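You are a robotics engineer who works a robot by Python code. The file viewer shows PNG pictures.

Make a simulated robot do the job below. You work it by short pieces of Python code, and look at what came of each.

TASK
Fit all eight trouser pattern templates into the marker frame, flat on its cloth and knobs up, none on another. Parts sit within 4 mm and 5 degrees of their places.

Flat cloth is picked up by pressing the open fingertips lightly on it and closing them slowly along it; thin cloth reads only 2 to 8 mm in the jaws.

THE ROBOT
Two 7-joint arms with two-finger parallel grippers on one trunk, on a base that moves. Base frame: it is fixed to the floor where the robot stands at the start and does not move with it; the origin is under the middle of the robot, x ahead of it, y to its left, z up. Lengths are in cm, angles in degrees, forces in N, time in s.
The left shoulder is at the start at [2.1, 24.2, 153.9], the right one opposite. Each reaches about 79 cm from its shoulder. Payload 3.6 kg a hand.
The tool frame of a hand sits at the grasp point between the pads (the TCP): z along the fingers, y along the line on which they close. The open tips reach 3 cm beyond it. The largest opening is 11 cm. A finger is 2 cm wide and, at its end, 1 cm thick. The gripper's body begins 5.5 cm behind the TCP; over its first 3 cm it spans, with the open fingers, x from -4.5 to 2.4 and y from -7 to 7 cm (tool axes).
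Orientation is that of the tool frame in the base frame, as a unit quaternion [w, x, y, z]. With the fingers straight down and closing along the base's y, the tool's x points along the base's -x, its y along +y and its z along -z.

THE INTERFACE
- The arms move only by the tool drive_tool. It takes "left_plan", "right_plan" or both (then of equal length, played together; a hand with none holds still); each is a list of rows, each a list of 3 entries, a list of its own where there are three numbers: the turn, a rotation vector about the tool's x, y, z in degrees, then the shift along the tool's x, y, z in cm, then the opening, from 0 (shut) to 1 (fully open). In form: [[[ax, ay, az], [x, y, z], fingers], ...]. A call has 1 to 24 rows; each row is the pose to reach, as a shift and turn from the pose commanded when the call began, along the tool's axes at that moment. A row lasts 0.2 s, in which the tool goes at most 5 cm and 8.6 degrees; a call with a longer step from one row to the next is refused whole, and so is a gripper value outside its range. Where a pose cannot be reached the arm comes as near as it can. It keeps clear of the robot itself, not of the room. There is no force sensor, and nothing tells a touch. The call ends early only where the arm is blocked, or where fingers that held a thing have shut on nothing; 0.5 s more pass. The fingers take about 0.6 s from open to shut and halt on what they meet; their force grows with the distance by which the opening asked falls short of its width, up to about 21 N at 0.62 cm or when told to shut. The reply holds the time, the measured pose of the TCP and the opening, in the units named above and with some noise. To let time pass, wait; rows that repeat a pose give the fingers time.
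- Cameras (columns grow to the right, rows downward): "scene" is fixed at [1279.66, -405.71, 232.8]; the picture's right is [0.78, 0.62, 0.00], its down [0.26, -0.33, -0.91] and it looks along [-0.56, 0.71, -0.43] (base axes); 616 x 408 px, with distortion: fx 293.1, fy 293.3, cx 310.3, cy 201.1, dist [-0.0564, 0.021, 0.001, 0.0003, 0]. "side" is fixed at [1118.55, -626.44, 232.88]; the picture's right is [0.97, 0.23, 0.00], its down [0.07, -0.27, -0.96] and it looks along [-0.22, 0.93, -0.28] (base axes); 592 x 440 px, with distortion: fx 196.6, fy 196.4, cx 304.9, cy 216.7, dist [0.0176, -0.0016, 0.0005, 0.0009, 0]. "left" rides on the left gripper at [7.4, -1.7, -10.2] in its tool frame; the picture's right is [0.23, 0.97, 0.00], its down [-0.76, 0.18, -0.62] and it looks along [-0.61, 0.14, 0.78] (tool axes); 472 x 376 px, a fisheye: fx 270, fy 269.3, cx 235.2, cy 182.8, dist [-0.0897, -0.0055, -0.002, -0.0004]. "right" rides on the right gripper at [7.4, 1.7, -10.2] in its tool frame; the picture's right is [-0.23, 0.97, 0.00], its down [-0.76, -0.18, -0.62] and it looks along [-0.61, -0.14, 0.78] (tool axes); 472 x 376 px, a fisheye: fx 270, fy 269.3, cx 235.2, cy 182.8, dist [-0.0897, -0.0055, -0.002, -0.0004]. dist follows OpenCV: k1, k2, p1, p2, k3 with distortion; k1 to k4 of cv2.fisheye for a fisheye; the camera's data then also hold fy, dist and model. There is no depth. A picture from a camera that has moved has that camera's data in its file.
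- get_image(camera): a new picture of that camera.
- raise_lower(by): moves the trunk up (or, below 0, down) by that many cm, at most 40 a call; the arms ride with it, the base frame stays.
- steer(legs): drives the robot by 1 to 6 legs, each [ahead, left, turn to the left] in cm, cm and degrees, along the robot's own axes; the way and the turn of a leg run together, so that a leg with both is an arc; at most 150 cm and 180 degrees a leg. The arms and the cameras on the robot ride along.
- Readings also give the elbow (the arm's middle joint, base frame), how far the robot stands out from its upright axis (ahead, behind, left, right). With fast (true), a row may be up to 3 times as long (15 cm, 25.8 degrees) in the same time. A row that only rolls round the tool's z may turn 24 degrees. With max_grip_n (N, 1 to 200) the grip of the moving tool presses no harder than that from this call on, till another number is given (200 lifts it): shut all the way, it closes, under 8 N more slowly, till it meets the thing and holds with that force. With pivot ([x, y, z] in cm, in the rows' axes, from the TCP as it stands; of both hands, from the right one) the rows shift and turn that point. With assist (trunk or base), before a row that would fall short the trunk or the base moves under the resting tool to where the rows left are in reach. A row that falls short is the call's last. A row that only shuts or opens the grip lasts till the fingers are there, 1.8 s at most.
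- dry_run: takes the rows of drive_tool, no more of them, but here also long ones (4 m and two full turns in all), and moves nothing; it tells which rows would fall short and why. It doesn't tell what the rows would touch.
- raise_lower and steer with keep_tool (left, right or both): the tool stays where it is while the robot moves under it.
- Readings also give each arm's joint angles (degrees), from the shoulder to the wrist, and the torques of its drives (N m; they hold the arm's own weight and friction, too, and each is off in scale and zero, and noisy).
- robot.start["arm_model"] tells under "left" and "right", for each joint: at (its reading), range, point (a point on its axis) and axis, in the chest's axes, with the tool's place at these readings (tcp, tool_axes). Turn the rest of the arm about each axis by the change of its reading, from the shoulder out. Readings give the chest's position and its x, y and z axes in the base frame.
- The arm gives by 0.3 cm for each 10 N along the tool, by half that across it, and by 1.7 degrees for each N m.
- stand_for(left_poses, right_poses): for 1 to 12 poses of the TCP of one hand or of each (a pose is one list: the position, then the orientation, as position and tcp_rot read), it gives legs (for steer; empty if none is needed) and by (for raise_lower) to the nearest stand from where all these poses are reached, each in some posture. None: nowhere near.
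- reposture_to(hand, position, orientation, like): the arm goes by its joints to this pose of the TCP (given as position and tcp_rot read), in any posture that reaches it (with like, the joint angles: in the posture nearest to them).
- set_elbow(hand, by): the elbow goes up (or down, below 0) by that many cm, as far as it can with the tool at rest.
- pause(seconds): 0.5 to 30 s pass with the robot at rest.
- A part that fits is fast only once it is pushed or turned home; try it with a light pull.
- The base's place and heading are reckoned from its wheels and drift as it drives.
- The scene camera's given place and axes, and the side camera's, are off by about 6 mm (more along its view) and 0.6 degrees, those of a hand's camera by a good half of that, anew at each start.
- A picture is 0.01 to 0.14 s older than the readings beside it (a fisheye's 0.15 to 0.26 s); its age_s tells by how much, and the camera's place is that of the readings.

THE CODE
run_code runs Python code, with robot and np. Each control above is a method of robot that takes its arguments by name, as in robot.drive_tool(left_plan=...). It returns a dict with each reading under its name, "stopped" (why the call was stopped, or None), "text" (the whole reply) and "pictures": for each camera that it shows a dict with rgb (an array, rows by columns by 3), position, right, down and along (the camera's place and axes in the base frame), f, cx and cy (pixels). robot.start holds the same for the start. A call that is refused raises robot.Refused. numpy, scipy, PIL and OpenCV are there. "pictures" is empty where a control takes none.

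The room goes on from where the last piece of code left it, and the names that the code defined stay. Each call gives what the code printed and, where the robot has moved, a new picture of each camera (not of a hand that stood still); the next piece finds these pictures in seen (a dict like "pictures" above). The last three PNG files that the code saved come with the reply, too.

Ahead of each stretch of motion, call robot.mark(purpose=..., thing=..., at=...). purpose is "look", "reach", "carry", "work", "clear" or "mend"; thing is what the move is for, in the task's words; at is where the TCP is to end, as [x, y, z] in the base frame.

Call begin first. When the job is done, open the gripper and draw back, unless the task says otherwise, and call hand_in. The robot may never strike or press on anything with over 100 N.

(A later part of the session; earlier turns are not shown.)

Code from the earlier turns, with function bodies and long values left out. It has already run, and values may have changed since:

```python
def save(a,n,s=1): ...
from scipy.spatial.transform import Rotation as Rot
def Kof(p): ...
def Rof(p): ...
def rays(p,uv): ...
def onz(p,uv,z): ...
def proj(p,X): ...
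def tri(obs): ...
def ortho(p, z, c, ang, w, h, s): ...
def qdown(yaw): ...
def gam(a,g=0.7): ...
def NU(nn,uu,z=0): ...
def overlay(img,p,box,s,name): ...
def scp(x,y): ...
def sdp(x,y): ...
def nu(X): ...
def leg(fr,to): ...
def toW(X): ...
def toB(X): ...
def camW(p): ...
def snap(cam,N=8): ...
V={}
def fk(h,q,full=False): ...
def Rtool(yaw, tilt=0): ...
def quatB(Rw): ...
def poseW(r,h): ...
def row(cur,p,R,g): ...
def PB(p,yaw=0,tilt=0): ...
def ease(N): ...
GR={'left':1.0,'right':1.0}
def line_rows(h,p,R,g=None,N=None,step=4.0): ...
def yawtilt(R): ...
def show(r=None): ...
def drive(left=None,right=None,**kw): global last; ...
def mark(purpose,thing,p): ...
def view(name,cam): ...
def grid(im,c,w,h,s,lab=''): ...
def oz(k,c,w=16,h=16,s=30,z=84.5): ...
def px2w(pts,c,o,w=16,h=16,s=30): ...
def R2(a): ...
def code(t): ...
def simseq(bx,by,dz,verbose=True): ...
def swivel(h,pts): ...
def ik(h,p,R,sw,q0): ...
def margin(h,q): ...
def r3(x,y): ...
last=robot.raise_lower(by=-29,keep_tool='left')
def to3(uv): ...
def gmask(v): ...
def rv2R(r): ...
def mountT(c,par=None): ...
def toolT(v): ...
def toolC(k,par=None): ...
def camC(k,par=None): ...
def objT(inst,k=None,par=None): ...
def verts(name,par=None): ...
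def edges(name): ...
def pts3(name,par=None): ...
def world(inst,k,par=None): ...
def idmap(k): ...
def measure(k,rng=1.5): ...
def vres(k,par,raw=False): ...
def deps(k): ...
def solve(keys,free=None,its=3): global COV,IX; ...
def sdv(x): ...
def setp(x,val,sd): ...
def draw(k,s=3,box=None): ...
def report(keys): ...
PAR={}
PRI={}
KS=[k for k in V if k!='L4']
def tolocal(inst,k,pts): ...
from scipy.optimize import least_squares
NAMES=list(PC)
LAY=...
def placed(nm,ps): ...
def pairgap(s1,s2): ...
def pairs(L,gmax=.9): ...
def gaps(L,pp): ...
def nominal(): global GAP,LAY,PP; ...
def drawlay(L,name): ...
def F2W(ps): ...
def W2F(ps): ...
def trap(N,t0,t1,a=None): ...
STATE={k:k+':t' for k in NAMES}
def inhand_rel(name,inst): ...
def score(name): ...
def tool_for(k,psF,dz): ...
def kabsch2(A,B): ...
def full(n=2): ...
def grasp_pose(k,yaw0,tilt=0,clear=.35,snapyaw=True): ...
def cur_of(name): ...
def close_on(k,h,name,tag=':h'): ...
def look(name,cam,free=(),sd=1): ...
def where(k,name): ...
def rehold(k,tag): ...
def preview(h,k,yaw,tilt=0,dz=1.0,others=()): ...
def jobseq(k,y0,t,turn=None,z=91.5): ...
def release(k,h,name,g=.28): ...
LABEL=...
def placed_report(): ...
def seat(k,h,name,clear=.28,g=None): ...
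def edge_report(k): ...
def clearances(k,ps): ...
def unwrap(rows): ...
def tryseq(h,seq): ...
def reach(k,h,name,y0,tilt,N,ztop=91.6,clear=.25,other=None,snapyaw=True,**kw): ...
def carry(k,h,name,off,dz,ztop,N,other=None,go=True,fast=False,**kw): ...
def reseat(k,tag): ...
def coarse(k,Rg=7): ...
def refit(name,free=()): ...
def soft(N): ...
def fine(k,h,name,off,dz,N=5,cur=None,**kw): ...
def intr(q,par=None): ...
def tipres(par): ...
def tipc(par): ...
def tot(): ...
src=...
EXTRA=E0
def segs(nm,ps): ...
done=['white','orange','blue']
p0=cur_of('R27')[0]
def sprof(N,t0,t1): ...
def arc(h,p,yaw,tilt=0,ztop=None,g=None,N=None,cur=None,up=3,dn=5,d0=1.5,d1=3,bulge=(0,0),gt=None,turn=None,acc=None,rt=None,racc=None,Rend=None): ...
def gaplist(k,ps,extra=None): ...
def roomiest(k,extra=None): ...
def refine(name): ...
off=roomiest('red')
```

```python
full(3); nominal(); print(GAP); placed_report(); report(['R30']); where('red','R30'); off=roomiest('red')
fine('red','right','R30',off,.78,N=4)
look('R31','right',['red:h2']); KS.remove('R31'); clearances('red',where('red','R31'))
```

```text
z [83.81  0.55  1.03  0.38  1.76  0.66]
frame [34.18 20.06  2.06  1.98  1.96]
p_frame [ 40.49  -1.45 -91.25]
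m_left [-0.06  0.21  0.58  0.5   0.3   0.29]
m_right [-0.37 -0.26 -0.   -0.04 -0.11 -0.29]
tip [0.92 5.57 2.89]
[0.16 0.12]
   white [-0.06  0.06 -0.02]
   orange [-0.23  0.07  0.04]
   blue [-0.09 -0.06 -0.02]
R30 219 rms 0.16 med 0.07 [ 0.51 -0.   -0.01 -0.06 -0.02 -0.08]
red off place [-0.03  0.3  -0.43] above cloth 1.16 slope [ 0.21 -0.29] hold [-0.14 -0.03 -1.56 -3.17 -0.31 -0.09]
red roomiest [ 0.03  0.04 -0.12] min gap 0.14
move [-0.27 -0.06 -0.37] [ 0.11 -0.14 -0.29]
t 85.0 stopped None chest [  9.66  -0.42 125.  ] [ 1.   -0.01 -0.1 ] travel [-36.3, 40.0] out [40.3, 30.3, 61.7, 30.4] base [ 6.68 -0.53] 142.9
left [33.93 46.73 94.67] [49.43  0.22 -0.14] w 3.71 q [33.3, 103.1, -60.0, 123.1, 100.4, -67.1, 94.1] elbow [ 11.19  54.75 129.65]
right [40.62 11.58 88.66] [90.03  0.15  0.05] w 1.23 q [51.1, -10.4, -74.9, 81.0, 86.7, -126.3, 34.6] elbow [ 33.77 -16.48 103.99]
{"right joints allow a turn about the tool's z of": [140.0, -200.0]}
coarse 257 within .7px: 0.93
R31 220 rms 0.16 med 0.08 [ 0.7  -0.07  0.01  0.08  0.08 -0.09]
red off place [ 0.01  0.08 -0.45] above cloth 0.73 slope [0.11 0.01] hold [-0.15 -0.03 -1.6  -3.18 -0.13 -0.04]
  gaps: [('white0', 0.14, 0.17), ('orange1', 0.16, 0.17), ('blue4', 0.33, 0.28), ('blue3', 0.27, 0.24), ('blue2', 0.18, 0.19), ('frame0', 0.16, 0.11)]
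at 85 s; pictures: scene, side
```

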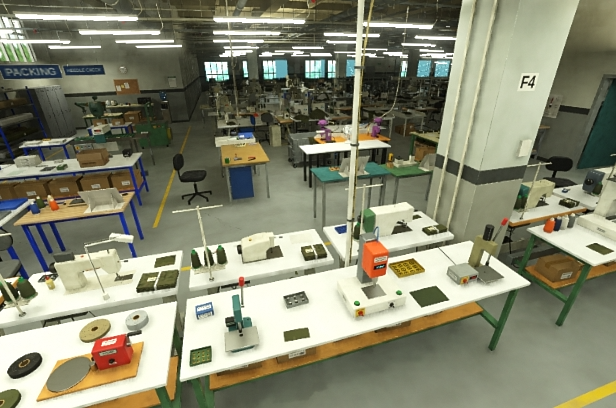

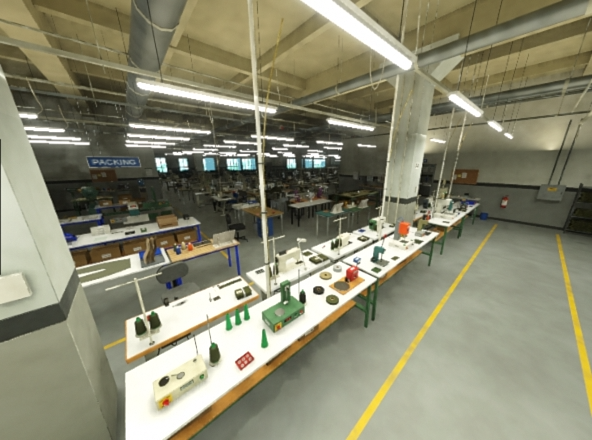

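```python
def setdown(k,h,name,off1,off2,dz=0.02):
    c=cur_of(name); p1,R1=tool_for(k,LAY[k]+np.array(off1),.3); p2,R2_=tool_for(k,LAY[k]+np.array(off2),dz); g=GR[h]
    rows=[row(c,c[0]+(p1-c[0])*[.8,.8,.35],R1,g),row(c,p1,R1,g),row(c,p1+(p2-p1)*[.7,.7,.65],R2_,g),row(c,p1+(p2-p1)*[1,1,.93],R2_,g),row(c,p2,R2_,g)]
    t0=np.array(last[h+'_joint torques']); drive(**{h:rows}); print('torque change',np.array(last[h+'_joint torques'])-t0)
setdown('red','right','R31',[.02,.04,-.1],[-.1,.02,0])
rehold('red',':h3'); look('R32','right',['red:h3']); KS.remove('R32'); clearances('red',where('red','R32'))
save(ortho(camC('R32'),84.74,(40.5,9),-1.25,24,26,40),'a.png')
```

```text
t 86.3 stopped None chest [  9.65  -0.45 125.01] [ 1.   -0.01 -0.1 ] travel [-36.3, 40.0] out [40.2, 30.3, 61.7, 30.4] base [ 6.68 -0.53] 142.9
left [33.93 46.71 94.68] [49.43  0.22 -0.14] w 3.71 q [33.3, 103.1, -60.0, 123.1, 100.4, -67.1, 94.1] elbow [ 11.19  54.75 129.65]
right [40.52 11.68 88.04] [90.29  0.46 -0.1 ] w 1.23 q [50.4, -10.3, -75.1, 80.4, 84.9, -124.5, 32.6] elbow [ 33.56 -16.41 104.13]
{"right joints allow a turn about the tool's z of": [140.0, -200.0]}
torque change [-0.64 -0.57 -0.57  0.    0.09  0.26 -0.01]
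coarse 246 within .7px: 0.98
R32 203 rms 0.15 med 0.07 [ 0.59 -0.15 -0.01 -0.14  0.04  0.04]
red off place [-0.05  0.06 -0.01] above cloth 0.09 slope [-0.05  0.03] hold [-0.16 -0.04 -1.65 -3.23 -0.2  -0.1 ]
  gaps: [('white0', 0.16, 0.15), ('orange1', 0.17, 0.17), ('blue4', 0.29, 0.28), ('blue3', 0.28, 0.25), ('blue2', 0.21, 0.24), ('frame0', 0.08, 0.08)]
at 86 s; pictures: scene, right, side, a.png
```

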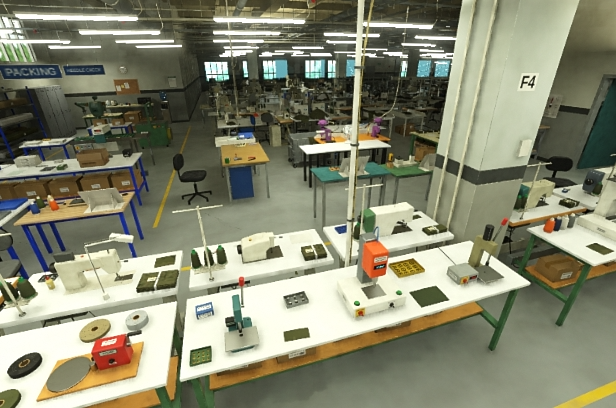

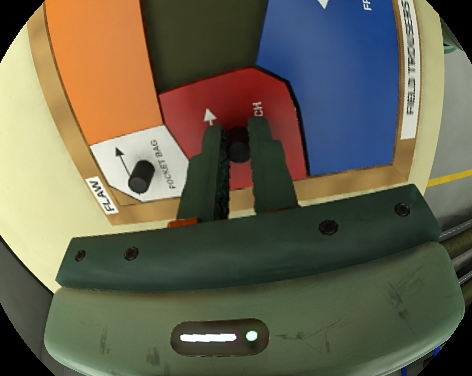

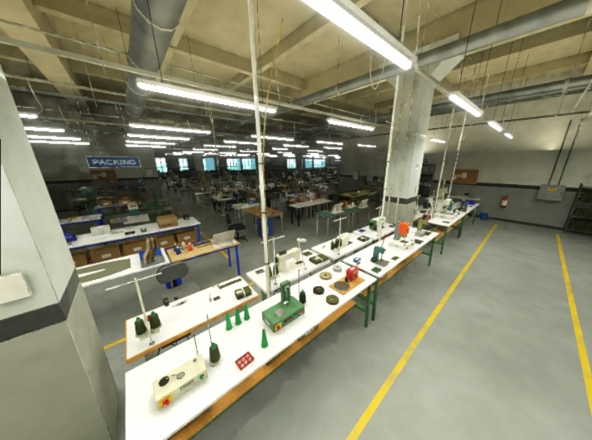

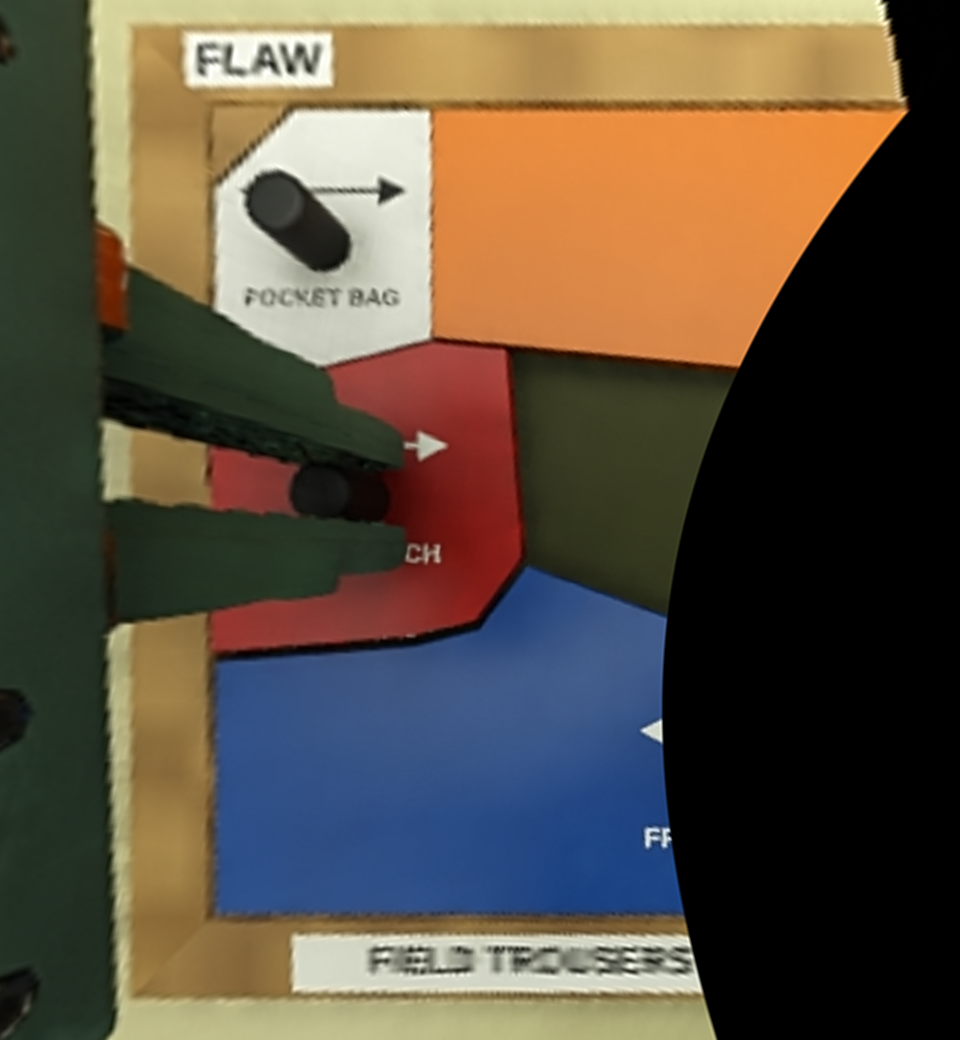

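```python
release('red','right','R32')
look('R33','right',['red:f']); placed_report(); clearances('red',W2F(PAR['p_red:f'])); print(inhand_rel('R33','red:f'))
save(ortho(camC('R33'),84.74,(40.5,9),-1.25,24,26,40),'b.png')
look('L33','left')
p,yaw=grasp_pose('purple',49,0,clear=.4)
Rr=arc('right',(49,-36,92),28.5,ztop=92,g=.3,N=17,cur=cur_of('R33'),d0=2,d1=0)
Lr=arc('left',p,yaw,g=.3,N=9,cur=cur_of('L33')); Lr=[[[0,0,0],[0,0,0],GR['left']]]*8+Lr
t=robot.dry_run(left_plan=Lr,right_plan=Rr)['text']; print(t)
if t.startswith('every'):
    mark('reach',LABEL['purple'],p); drive(Lr,Rr)
    look('R34','right'); look('L34','left'); print(inhand_rel('L34','purple:t')); save(draw('L34'),'a.png'); save(draw('R34'),'c.png')
```

```text
t 86.8 stopped None chest [  9.66  -0.41 125.  ] [ 1.   -0.01 -0.1 ] travel [-36.3, 40.0] out [40.2, 30.3, 61.7, 30.4] base [ 6.67 -0.52] 142.9
left [33.92 46.74 94.67] [49.43  0.22 -0.14] w 3.71 q [33.3, 103.1, -60.0, 123.1, 100.4, -67.1, 94.1] elbow [ 11.19  54.75 129.65]
right [40.54 11.73 88.01] [90.29  0.36 -0.05] w 3.08 q [50.4, -10.3, -75.1, 80.3, 84.9, -124.5, 32.5] elbow [ 33.22 -16.11 103.83]
{"right joints allow a turn about the tool's z of": [140.0, -200.0]}
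coarse 234 within .7px: 0.98
R33 201 rms 0.18 med 0.08 [ 0.58  0.06 -0.11 -0.14  0.04 -0.11]
   red [-0.05  0.02 -0.15]
   white [-0.06  0.06 -0.02]
   orange [-0.23  0.07  0.04]
   blue [-0.09 -0.06 -0.02]
  gaps: [('white0', 0.2, 0.2), ('orange1', 0.21, 0.22), ('blue4', 0.25, 0.23), ('blue3', 0.23, 0.2), ('blue2', 0.19, 0.21), ('frame0', 0.09, 0.08)]
(array([-0.1 ,  0.03,  3.18]), np.float64(-2.0315439428960076))
coarse 116 within .7px: 1.00
L33 121 rms 0.16 med 0.05 [ 0.45  0.07 -0.04 -0.02  0.06  0.03]
every row is in reach
t 90.7 stopped None chest [  9.66  -0.43 124.98] [ 1.   -0.01 -0.1 ] travel [-36.3, 40.0] out [48.4, 30.3, 61.8, 57.3] base [ 6.68 -0.53] 142.9
left [33.36 46.29 87.76] [49.43  0.1  -0.13] w 3.4 q [29.2, 95.3, -65.7, 118.1, 88.1, -59.7, 96.2] elbow [ 12.87  55.   125.63]
right [ 48.7  -36.    91.69] [28.54 -0.25  0.33] w 3.35 q [41.0, 58.3, -45.0, 104.4, 101.1, -112.0, 42.5] elbow [ 23.67 -50.25 111.24]
{"left joints allow a turn about the tool's z of": [260.0, -70.0], "right joints allow a turn about the tool's z of": [130.0, -220.0]}
coarse 95 within .7px: 1.00
R34 97 rms 0.24 med 0.17 [ 0.19 -0.1  -0.04 -0.13  0.01 -0.15]
coarse 93 within .7px: 0.97
L34 105 rms 0.23 med 0.11 [ 0.32  0.13 -0.08 -0.1  -0.12  0.04]
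(array([-0.04,  0.  ,  3.3 ]), np.float64(0.0006031994314810163))
at 91 s; pictures: scene, right, left, side, b.png, a.png, c.png
```

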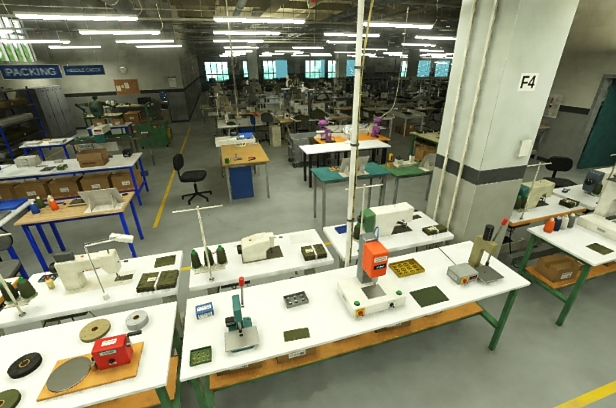

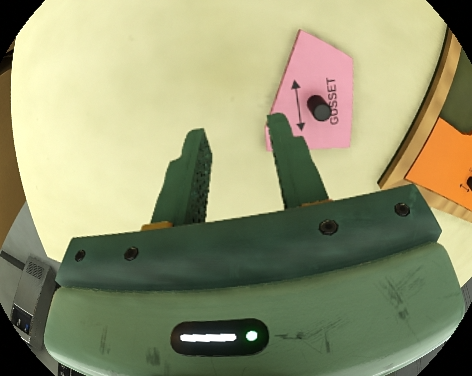

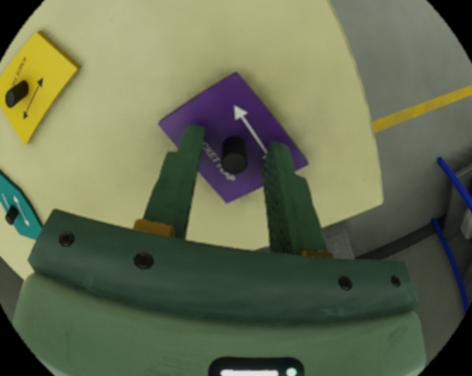

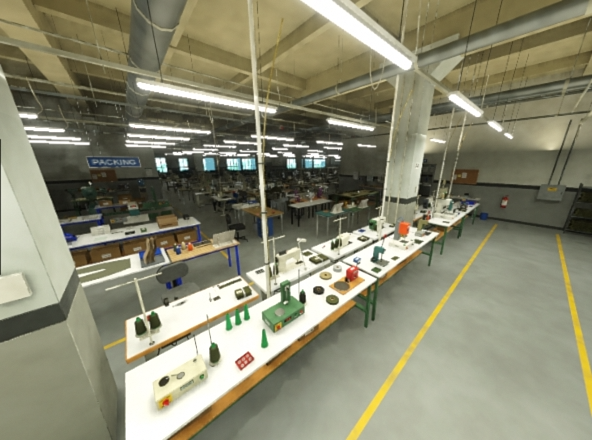

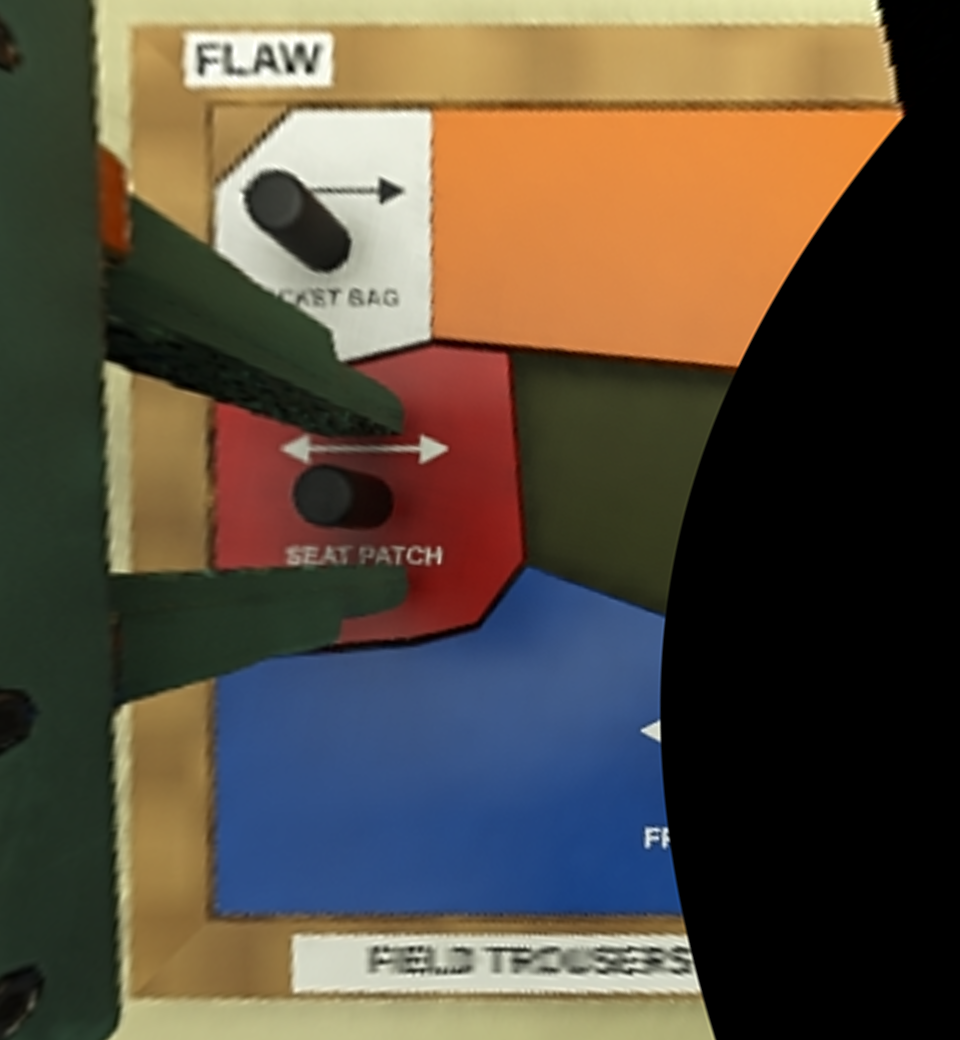

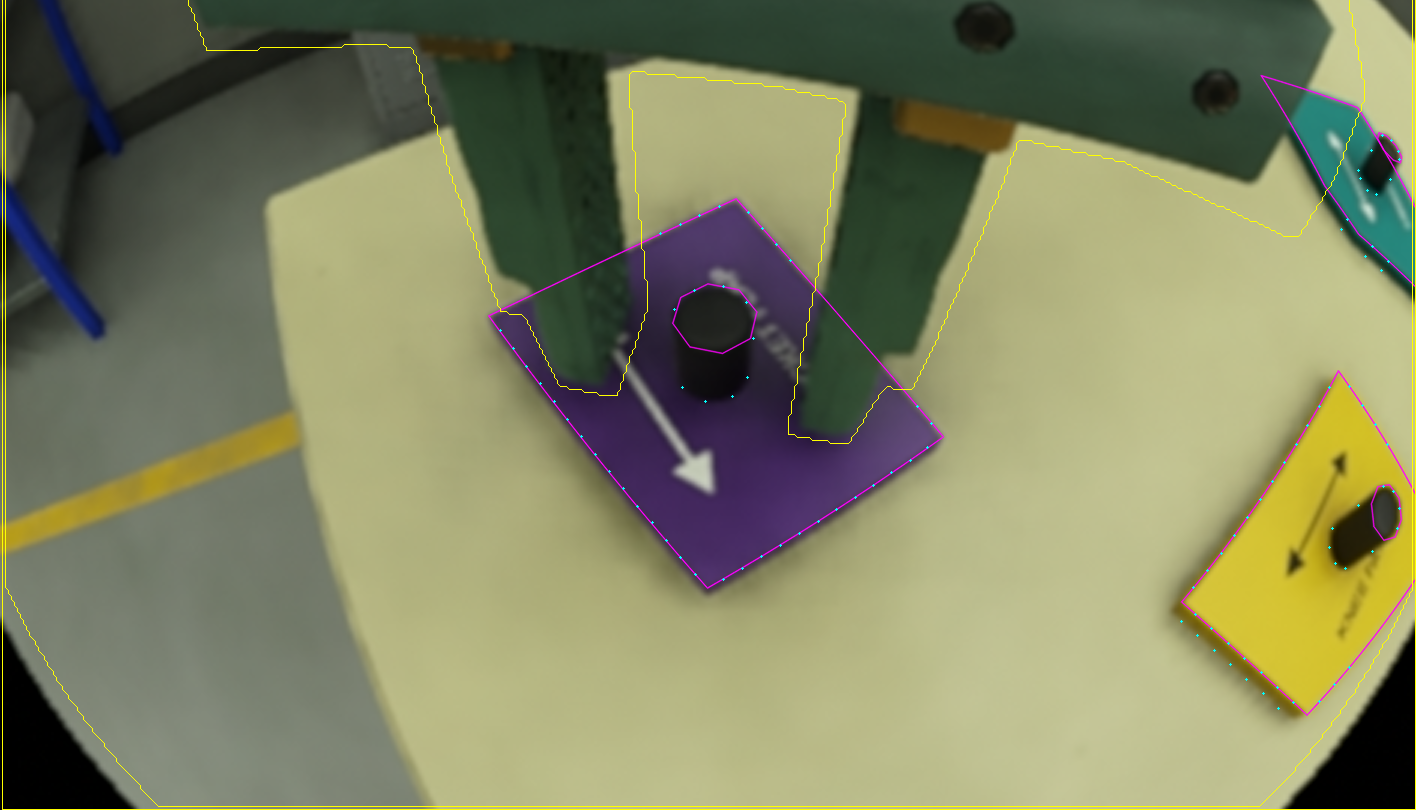

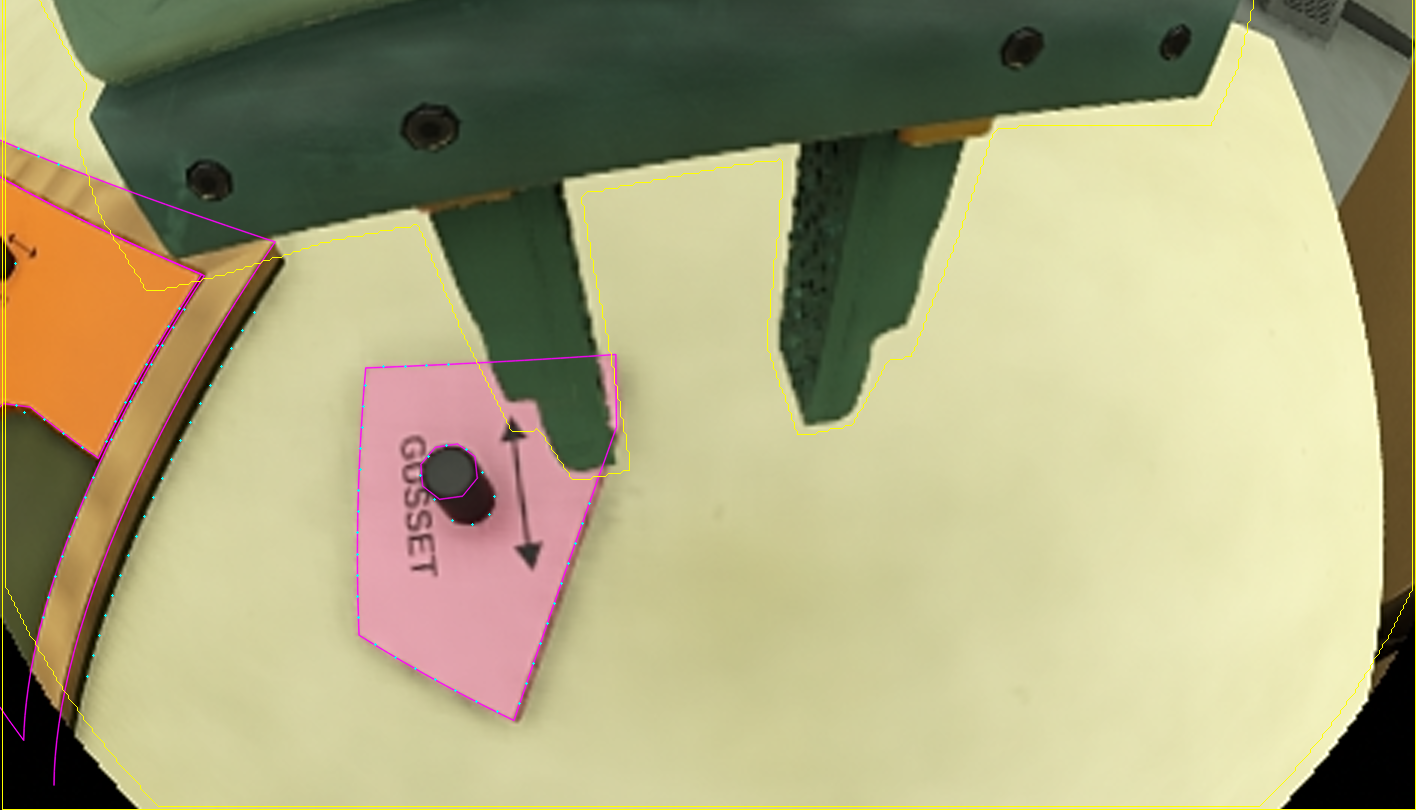

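```python
KS.remove('L33'); refine('L34')
close_on('purple','left','L34')
look('L35','left',['purple:h']); where('purple','L35'); print(inhand_rel('L35','purple:h'))
for zt_ in (91.0,91.4,91.8,92.3):
    for b in (4,8):
        print(zt_,b,end=' '); carry('purple','left','L35',[-.05,.8,0],1.7,zt_,24,go=False,turn=-186,rt=(.6,24),racc=1.3,dn=4,d1=2.5,acc=6,bulge=(b,0))
```

```text
z [83.82  0.55  1.02  0.37  1.75  0.66]
frame [34.19 20.06  2.05  1.98  1.97]
p_frame [ 40.51  -1.46 -91.25]
m_left [-0.07  0.22  0.59  0.53  0.31  0.29]
m_right [-0.38 -0.26  0.01 -0.04 -0.1  -0.28]
tip [0.92 5.56 2.9 ]
[0.16 0.11]
   red [-0.06  0.02 -0.14]
   white [-0.07  0.06  0.01]
   orange [-0.24  0.08  0.02]
   blue [-0.09 -0.06 -0.03]
t 91.2 stopped None chest [  9.66  -0.44 124.98] [ 1.   -0.01 -0.1 ] travel [-36.3, 40.0] out [48.3, 30.3, 61.8, 57.3] base [ 6.68 -0.53] 142.9
left [33.35 46.3  87.71] [49.43  0.11 -0.01] w 1.27 q [29.2, 95.2, -65.7, 118.0, 88.1, -59.8, 96.2] elbow [ 13.12  55.05 125.48]
right [ 48.7  -35.98  91.7 ] [28.65 -0.24  0.21] w 3.35 q [41.0, 58.3, -45.1, 104.4, 101.1, -112.0, 42.5] elbow [ 23.67 -50.25 111.24]
{"left joints allow a turn about the tool's z of": [260.0, -70.0]}
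coarse 88 within .7px: 1.00
L35 92 rms 0.17 med 0.08 [ 0.27  0.12 -0.13 -0.03  0.24  0.  ]
purple off place [ -61.48   -0.7  -174.08] above cloth -0.34 slope [-0.23  0.23] hold [ 0.06  0.   -0.03 -3.24  0.13  0.26]
(array([-0.03,  0.05,  3.24]), np.float64(-0.039874718633001294))
91.0 4 every row is in reach
91.0 8 every row is in reach
91.4 4 every row is in reach
91.4 8 every row is in reach
91.8 4 every row is in reach
91.8 8 every row is in reach
92.3 4 every row is in reach
92.3 8 every row is in reach
at 91 s; pictures: scene, left, side
```

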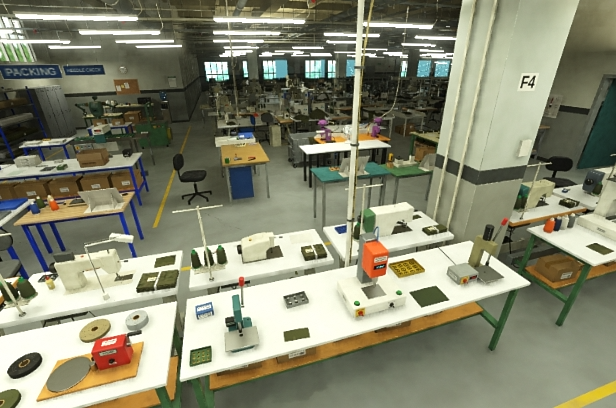

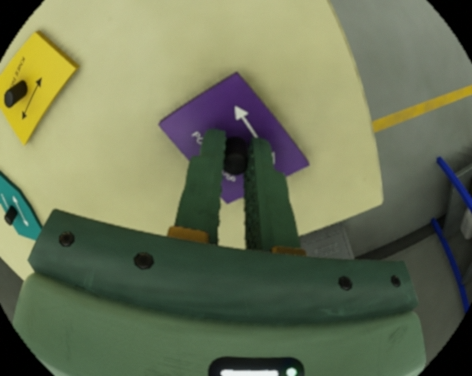

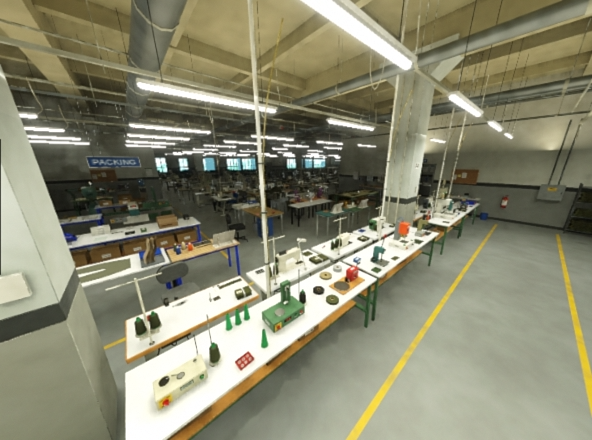

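```python
if carry('purple','left','L35',[-.05,.8,0],1.7,92.0,24,turn=-186,rt=(.6,24),racc=1.3,dn=4,d1=2.5,acc=6,bulge=(5,0)):
    rehold('purple',':h2'); look('L36','left',['purple:h2'],sd=1.5); clearances('purple',where('purple','L36')); save(draw('L36'),'a.png')
```

```text
every row is in reach
t 96.4 stopped None chest [  9.66  -0.48 125.04] [ 1.   -0.01 -0.1 ] travel [-36.3, 40.0] out [48.3, 30.3, 30.6, 57.3] base [ 6.68 -0.53] 142.9
left [ 33.45 -15.1   89.71] [-136.78    0.46   -0.03] w 1.27 q [48.0, -13.5, -80.4, 88.3, 90.2, -132.4, 3.2] elbow [ 31.9   13.41 103.51]
right [ 48.71 -36.01  91.68] [28.54 -0.25  0.33] w 3.35 q [40.9, 58.2, -45.1, 104.4, 100.9, -112.0, 42.5] elbow [ 23.38 -50.3  111.52]
{"left joints allow a turn about the tool's z of": [170.0, -170.0]}
coarse 253 within .7px: 0.84
L36 165 rms 0.32 med 0.17 [ 0.48  0.25 -0.05 -0.33  0.25  0.45]
purple off place [-0.13  0.74  0.07] above cloth 1.76 slope [-0.39 -0.78] hold [-0.02  0.06 -0.35 -3.09 -0.17  1.07]
  gaps: [('blue7', 0.17, 0.14), ('frame3', 0.27, 0.27), ('frame4', 0.84, 0.86)]
at 96 s; pictures: scene, left, side, a.png
```

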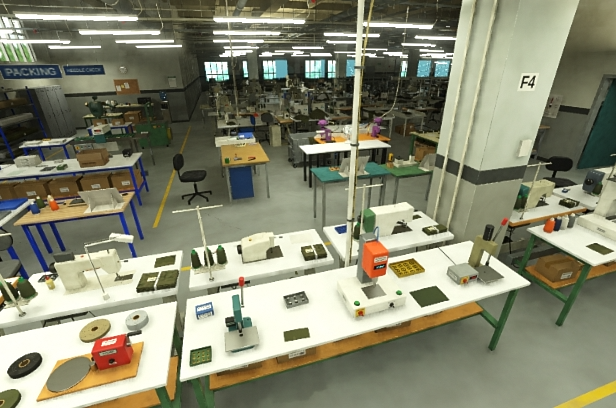

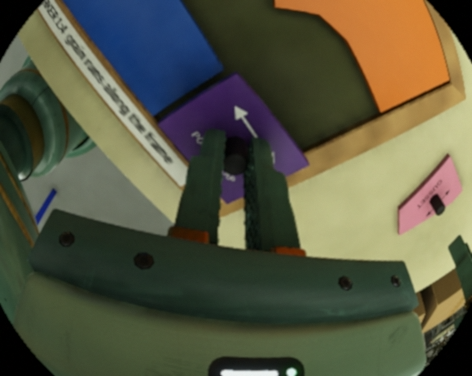

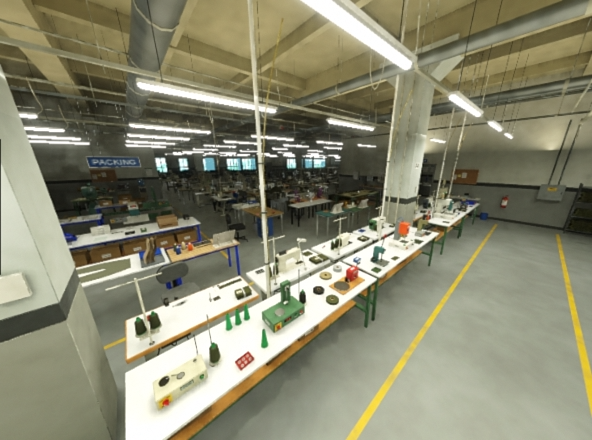

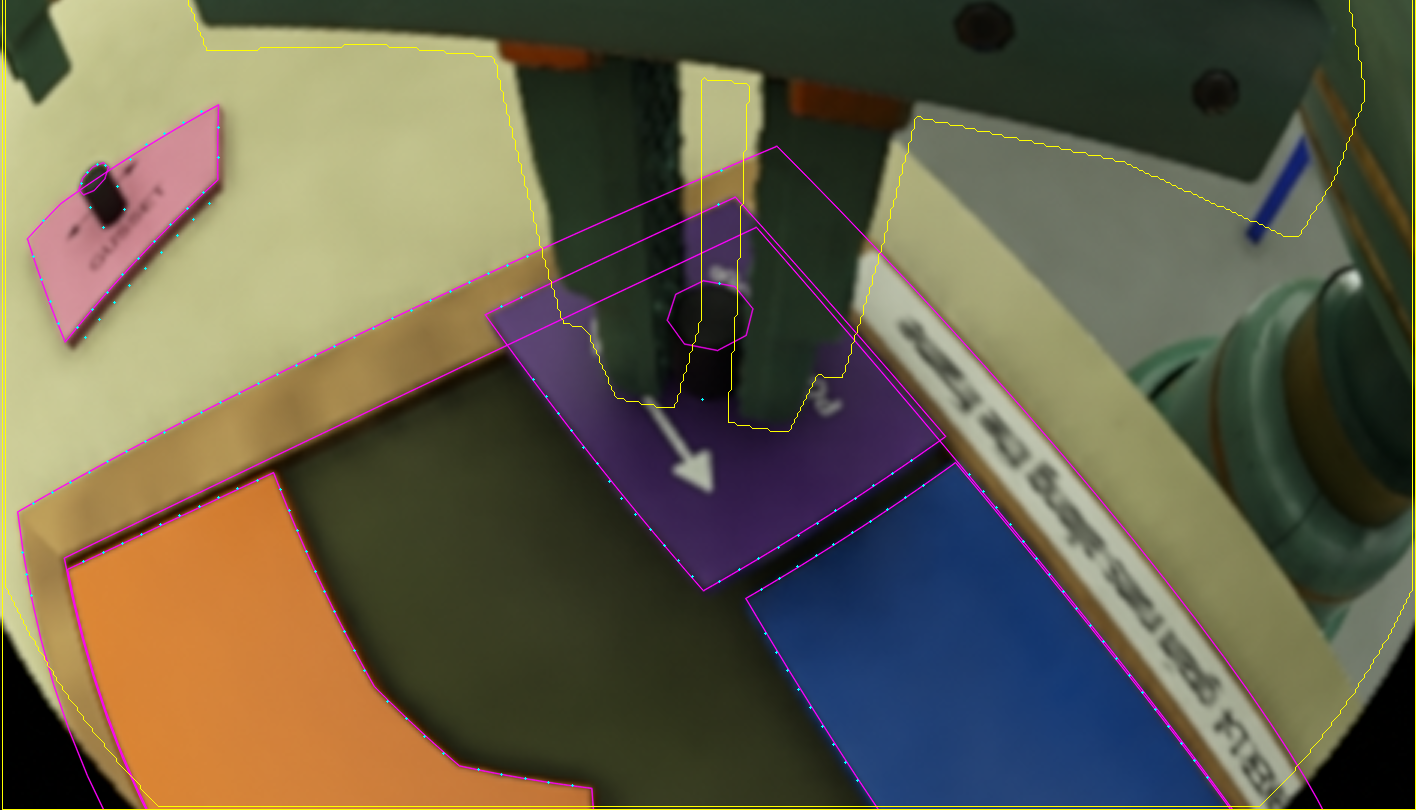

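```python
src=src.replace("img=v['rgb'].astype(np.float32); sg=SIG[v['cam']]; out=[]","gmm=GAM[v['cam']]; img=(255*(v['rgb']/255.)**gmm).astype(np.float32); sg=SIG[v['cam']]; out=[]")
src=src.replace("    def fit(s,Y,bnd,mov,zid):\n","    def fit(s,Y,bnd,mov,zid):\n        kk=(max(Y.max(),3)/255)**(1/gmm-1); Y=Y*kk; lin=lambda c:255*(np.array(c)/255.)**gmm*kk\n")
src=src.replace("np.tile(Y[0]*.4,","np.tile(Y[0]*.4**gmm,").replace("pri[j]=(170,170,125)","pri[j]=lin((170,170,125))").replace("pri[j]=(35,38,22)","pri[j]=lin((35,38,22))").replace("pri[j]=Y[-1]*.3","pri[j]=Y[-1]*.3**gmm")
E0=EXTRA; exec(src); EXTRA=E0
def rms(c):
    e=np.concatenate([vres(k,PAR,True) for k in KS if V[k]['cam']==c]); return len(e),round(float(np.median(np.abs(e))),3),round(float(np.sqrt(np.mean(e**2))),3)
PARS={}
for g in (1.0,1.6,2.2):
    GAM={'left':g,'right':g}; full(2); nominal(); print('gamma',g,rms('left'),rms('right'),GAP,PAR['p_purple:h'],PAR['p_purple:h2']); PARS[g]={k:v.copy() for k,v in PAR.items()}
```

```text
z [83.8   0.54  1.04  0.38  1.75  0.66]
frame [34.16 20.08  2.05  1.98  1.97]
p_frame [ 40.5   -1.45 -91.27]
m_left [-0.08  0.2   0.62  0.47  0.31  0.27]
m_right [-0.37 -0.26  0.02 -0.05 -0.11 -0.27]
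tip [0.92 5.56 2.92]
gamma 1.0 (878, 0.098, 0.237) (3802, 0.064, 0.148) [0.17 0.09] [ 0.07 -0.01 -0.02 -3.29  0.18  0.23] [-0.01  0.05 -0.34 -3.14 -0.14  1.02]
z [83.79  0.56  1.05  0.36  1.75  0.67]
frame [34.22 20.12  2.04  1.98  1.97]
p_frame [ 40.49  -1.45 -91.27]
m_left [-0.09  0.21  0.65  0.49  0.32  0.29]
m_right [-0.38 -0.27  0.02 -0.07 -0.08 -0.28]
tip [0.92 5.56 2.92]
gamma 1.6 (881, 0.093, 0.229) (3784, 0.068, 0.166) [0.15 0.13] [ 0.06 -0.01 -0.03 -3.28  0.18  0.24] [ 0.01  0.02 -0.34 -3.19 -0.19  0.9 ]
z [83.77  0.58  1.06  0.35  1.75  0.68]
frame [34.26 20.15  2.03  1.99  1.97]
p_frame [ 40.48  -1.45 -91.26]
m_left [-0.1   0.22  0.66  0.5   0.34  0.3 ]
m_right [-0.39 -0.27  0.03 -0.08 -0.06 -0.28]
tip [0.92 5.55 2.93]
gamma 2.2 (875, 0.099, 0.248) (3802, 0.075, 0.187) [0.14 0.16] [ 0.05 -0.   -0.02 -3.27  0.19  0.24] [ 0.03 -0.   -0.39 -3.24 -0.33  0.7 ]
at 96 s; pictures: none, as the robot has not moved
```

```python
GAM={'left':1.6,'right':1.15}; PAR.update(PARS[1.6])
PRI['p_purple:h2']=(PAR['p_purple:h'].copy(),np.array([.02,.02,.3,.02,.2,.2]))
full(2); nominal(); print(GAP); placed_report(); clearances('purple',where('purple','L36'))
fine('purple','left','L36',[-.06,.5,0],.8,N=5)
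look('L37','left',['purple:h2']); clearances('purple',where('purple','L37')); save(draw('L37'),'a.png')
```

```text
z [83.78  0.55  1.04  0.37  1.75  0.66]
frame [34.2  20.09  2.04  1.98  1.97]
p_frame [ 40.51  -1.45 -91.26]
m_left [-0.12  0.22  0.69  0.51  0.3   0.28]
m_right [-0.39 -0.26  0.03 -0.06 -0.1  -0.28]
tip [0.92 5.54 2.91]
[0.15 0.11]
   red [-0.06  0.02 -0.16]
   white [-0.06  0.07 -0.05]
   orange [-0.21  0.08 -0.02]
   blue [-0.08 -0.07  0.  ]
purple off place [-0.04  0.72  0.43] above cloth 1.65 slope [ 0.16 -0.26] hold [ 0.06 -0.   -0.13 -3.27  0.16  0.28]
  gaps: [('blue7', 0.24, 0.21), ('frame3', 0.15, 0.19), ('frame4', 0.8, 0.85)]
move [-0.21  0.04 -0.83] [0.01 0.28 0.56]
t 97.6 stopped None chest [  9.66  -0.48 125.04] [ 1.   -0.01 -0.1 ] travel [-36.3, 40.0] out [48.3, 30.3, 30.6, 57.4] base [ 6.68 -0.53] 142.9
left [ 33.21 -14.97  88.92] [-136.9     0.1    -0.24] w 1.27 q [47.3, -13.7, -81.0, 87.2, 88.7, -131.4, 1.7] elbow [ 31.71  13.51 103.33]
right [ 48.71 -36.01  91.68] [28.65 -0.25  0.33] w 3.35 q [40.9, 58.2, -45.1, 104.4, 100.9, -112.0, 42.5] elbow [ 23.38 -50.3  111.52]
{"left joints allow a turn about the tool's z of": [170.0, -170.0]}
coarse 243 within .7px: 0.87
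L37 186 rms 0.17 med 0.08 [ 0.61  0.14  0.08  0.    0.08 -0.14]
purple off place [-0.    0.68 -0.69] above cloth 0.88 slope [-0.36 -0.11] hold [ 0.06 -0.02 -0.11 -3.27  0.14  0.26]
  gaps: [('blue7', 0.22, 0.27), ('frame3', 0.17, 0.1), ('frame4', 0.82, 0.74)]
at 98 s; pictures: scene, left, side, a.png
```

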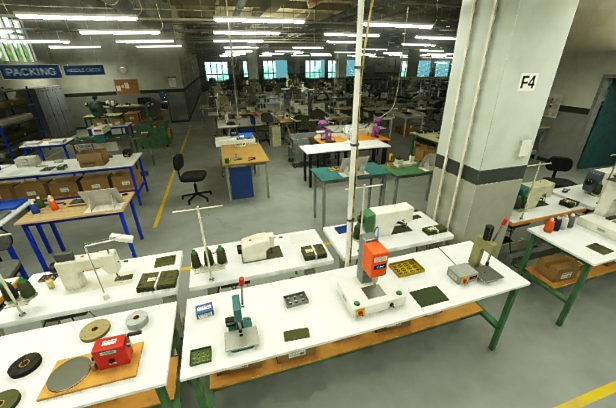

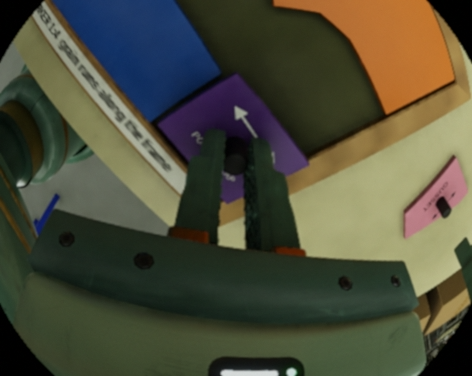

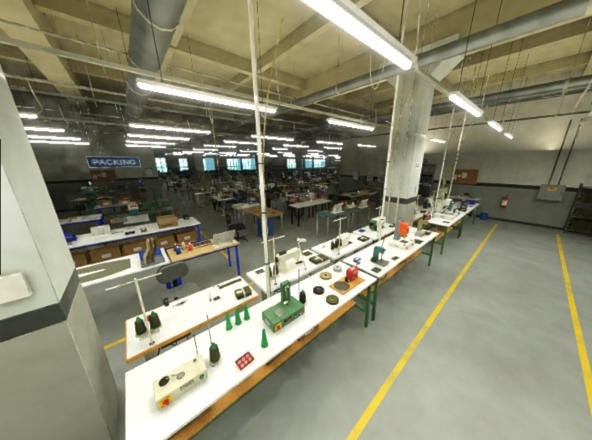

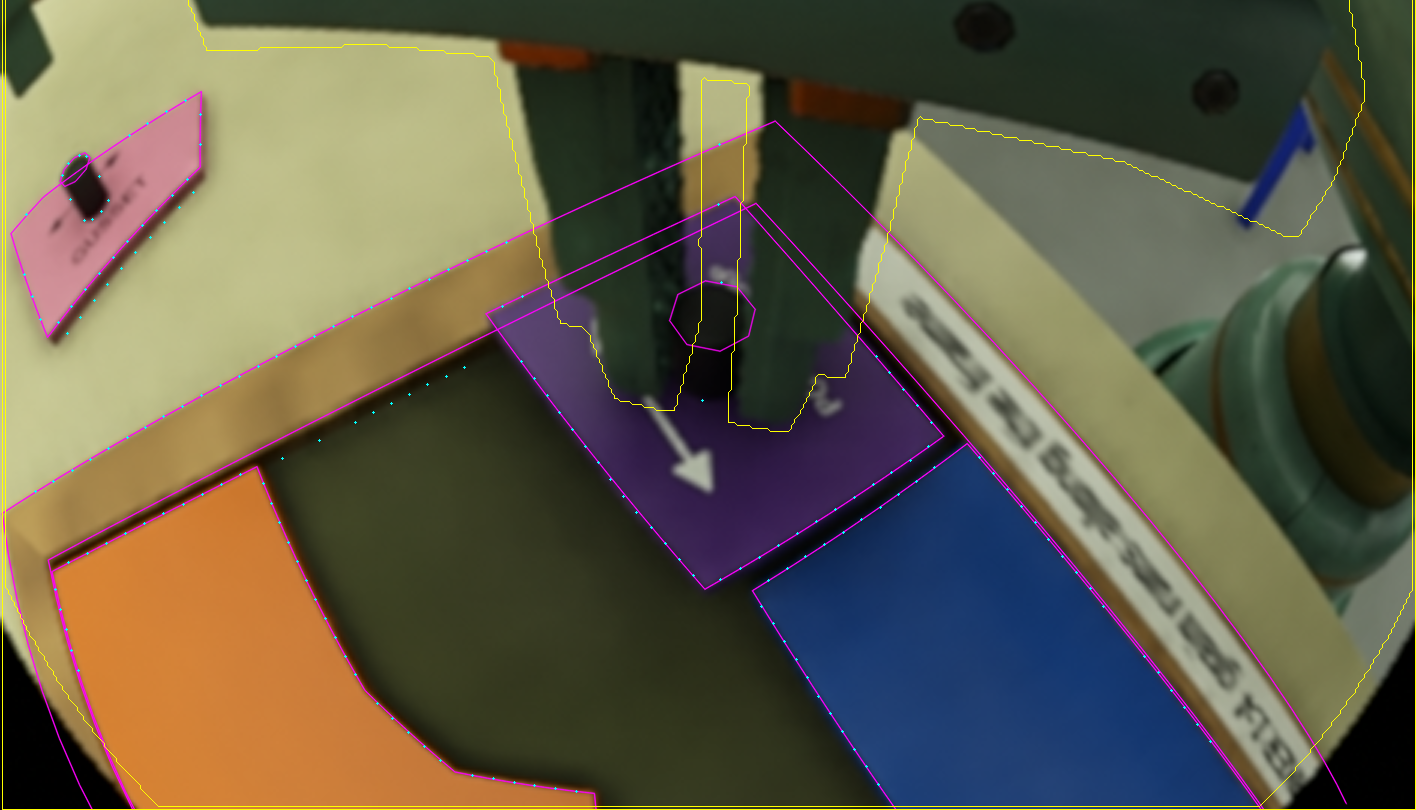

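```python
KS.remove('L36')
setdown('purple','left','L37',[-.05,.4,0],[0,-.14,0],dz=0.0)
look('L38','left',['purple:h2']); KS.remove('L38'); clearances('purple',where('purple','L38'))
save(ortho(camC('L38'),84.72,(40.5,-10),-1.25,24,26,40),'a.png')
```

```text
t 98.6 stopped None chest [  9.68  -0.44 125.05] [ 1.   -0.01 -0.1 ] travel [-36.3, 40.0] out [48.4, 30.3, 30.6, 57.3] base [ 6.68 -0.53] 142.9
left [ 32.52 -14.9   88.17] [-136.55    0.01    0.23] w 1.27 q [46.0, -13.2, -82.0, 87.9, 86.3, -130.0, 1.9] elbow [ 31.1   13.61 102.39]
right [ 48.73 -35.98  91.68] [28.65 -0.25  0.33] w 3.35 q [40.9, 58.2, -45.1, 104.3, 100.9, -111.9, 42.4] elbow [ 23.62 -50.05 111.41]
{"left joints allow a turn about the tool's z of": [170.0, -130.0]}
torque change [-1.54 -0.41 -0.97 -0.12  0.49  0.49 -0.04]
coarse 235 within .7px: 0.87
L38 183 rms 0.18 med 0.09 [ 0.33  0.12 -0.07 -0.22 -0.02 -0.23]
purple off place [-0.06 -0.08 -0.13] above cloth 0.06 slope [0.17 0.36] hold [ 0.07 -0.03 -0.12 -3.29  0.18  0.31]
  gaps: [('blue7', 0.19, 0.2), ('frame3', 0.21, 0.19), ('frame4', 0.03, 0.02)]
at 99 s; pictures: scene, left, side, a.png
```

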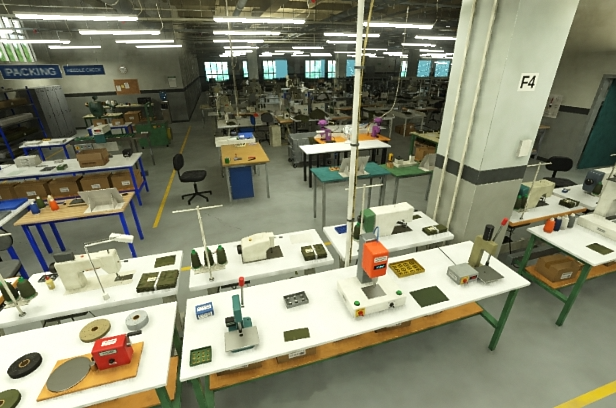

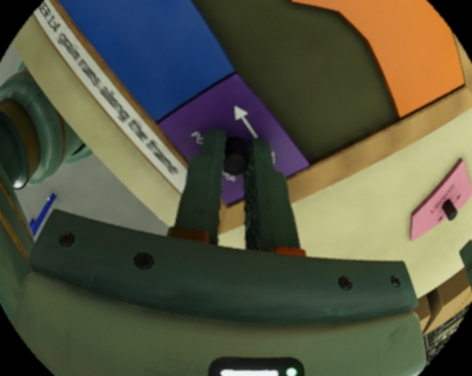

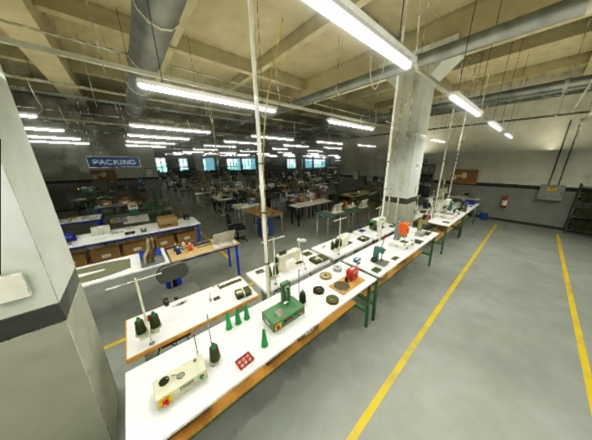

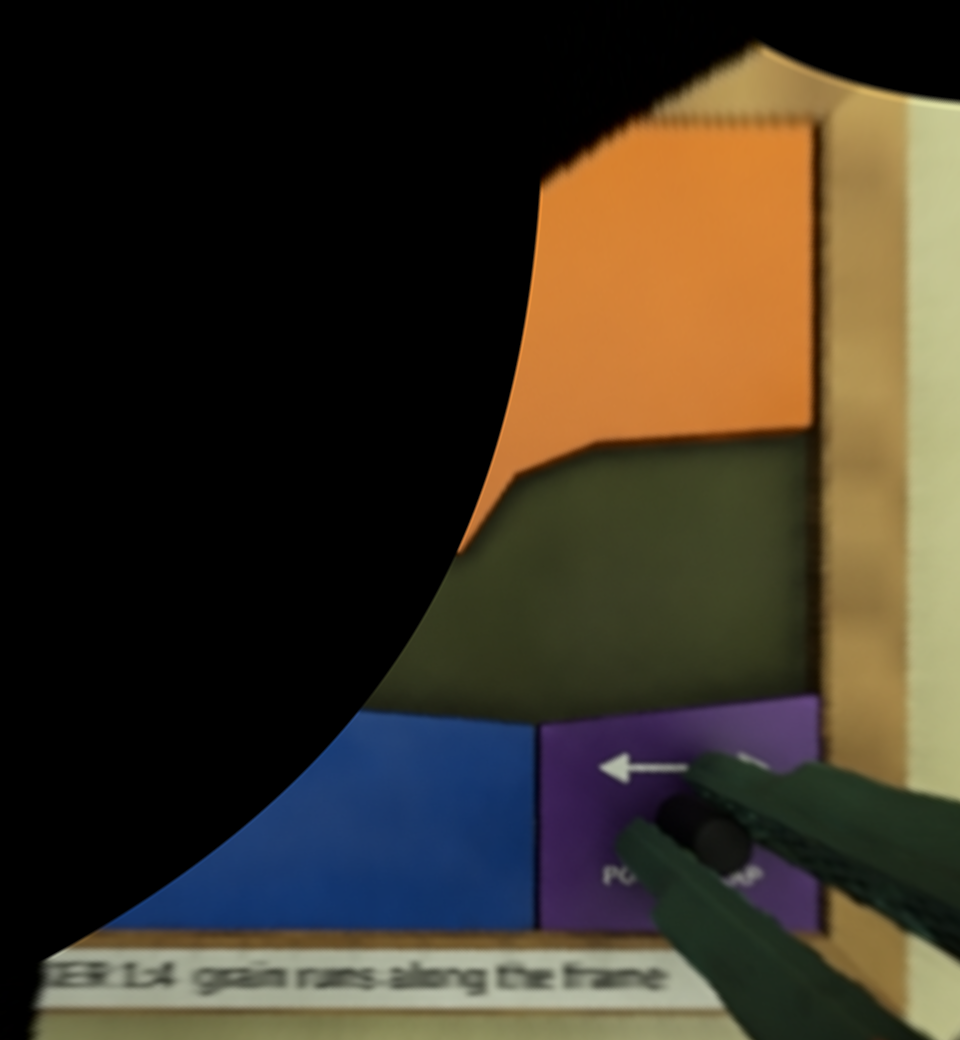

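```python
release('purple','left','L38')
look('L39','left',['purple:f']); placed_report(); clearances('purple',W2F(PAR['p_purple:f'])); print(inhand_rel('L39','purple:f'))
save(ortho(camC('L39'),84.72,(40.5,-10),-1.25,24,26,40),'b.png')
p0=cur_of('L39')[0]; print(tryseq('left',[((*p0[:2],91.5),-136,0)]+jobseq('teal',11,0)))
if reach('teal','left','L39',11,0,24,ztop=91.6,clear=.36,dn=6,d1=4.5,rt=(1.5,21),racc=1.8,acc=4):
    look('L40','left'); print(inhand_rel('L40','teal:t')); save(draw('L40'),'a.png')
```

```text
t 99.2 stopped None chest [  9.67  -0.47 125.04] [ 1.   -0.01 -0.1 ] travel [-36.3, 40.0] out [48.4, 30.3, 30.6, 57.3] base [ 6.68 -0.53] 142.9
left [ 32.42 -15.04  87.99] [-136.55    0.01    0.23] w 3.05 q [45.9, -13.4, -82.2, 87.8, 86.2, -129.9, 1.9] elbow [ 31.11  13.65 102.57]
right [ 48.71 -36.    91.67] [28.65 -0.25  0.33] w 3.35 q [40.9, 58.2, -45.1, 104.4, 100.9, -112.0, 42.5] elbow [ 23.18 -50.2  111.36]
{"left joints allow a turn about the tool's z of": [170.0, -130.0]}
coarse 230 within .7px: 0.89
L39 192 rms 0.19 med 0.09 [ 0.54  0.21 -0.18  0.07 -0.11 -0.12]
   purple [-0.04 -0.07 -0.04]
   red [-0.06  0.02 -0.16]
   white [-0.06  0.07 -0.05]
   orange [-0.21  0.08 -0.02]
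   blue [-0.08 -0.07  0.  ]
  gaps: [('blue7', 0.22, 0.22), ('frame3', 0.17, 0.17), ('frame4', 0.03, 0.03)]
(array([0.04, 0.04, 3.22]), np.float64(-0.0725108321826724))
every row is in reach
every row is in reach
t 104.2 stopped None chest [  9.57  -0.44 125.05] [ 1.   -0.01 -0.1 ] travel [-36.3, 40.0] out [56.3, 30.3, 53.9, 57.4] base [ 6.68 -0.53] 142.9
left [56.59 41.12 87.61] [11.03 -0.47  0.01] w 3.36 q [49.2, 49.4, -47.9, 73.6, 94.7, -103.6, 58.1] elbow [ 28.48  45.83 110.47]
right [ 48.69 -36.    91.7 ] [28.65 -0.25  0.33] w 3.35 q [41.0, 58.3, -45.1, 104.4, 101.0, -112.0, 42.5] elbow [ 23.18 -50.2  111.36]
{"left joints allow a turn about the tool's z of": [230.0, -110.0]}
coarse 62 within .7px: 1.00
L40 60 rms 0.22 med 0.10 [ 0.49  0.04 -0.15 -0.34  0.18 -0.09]
(array([0.01, 0.04, 3.23]), np.float64(0.17305363831876264))
at 104 s; pictures: scene, left, side, b.png, a.png
```

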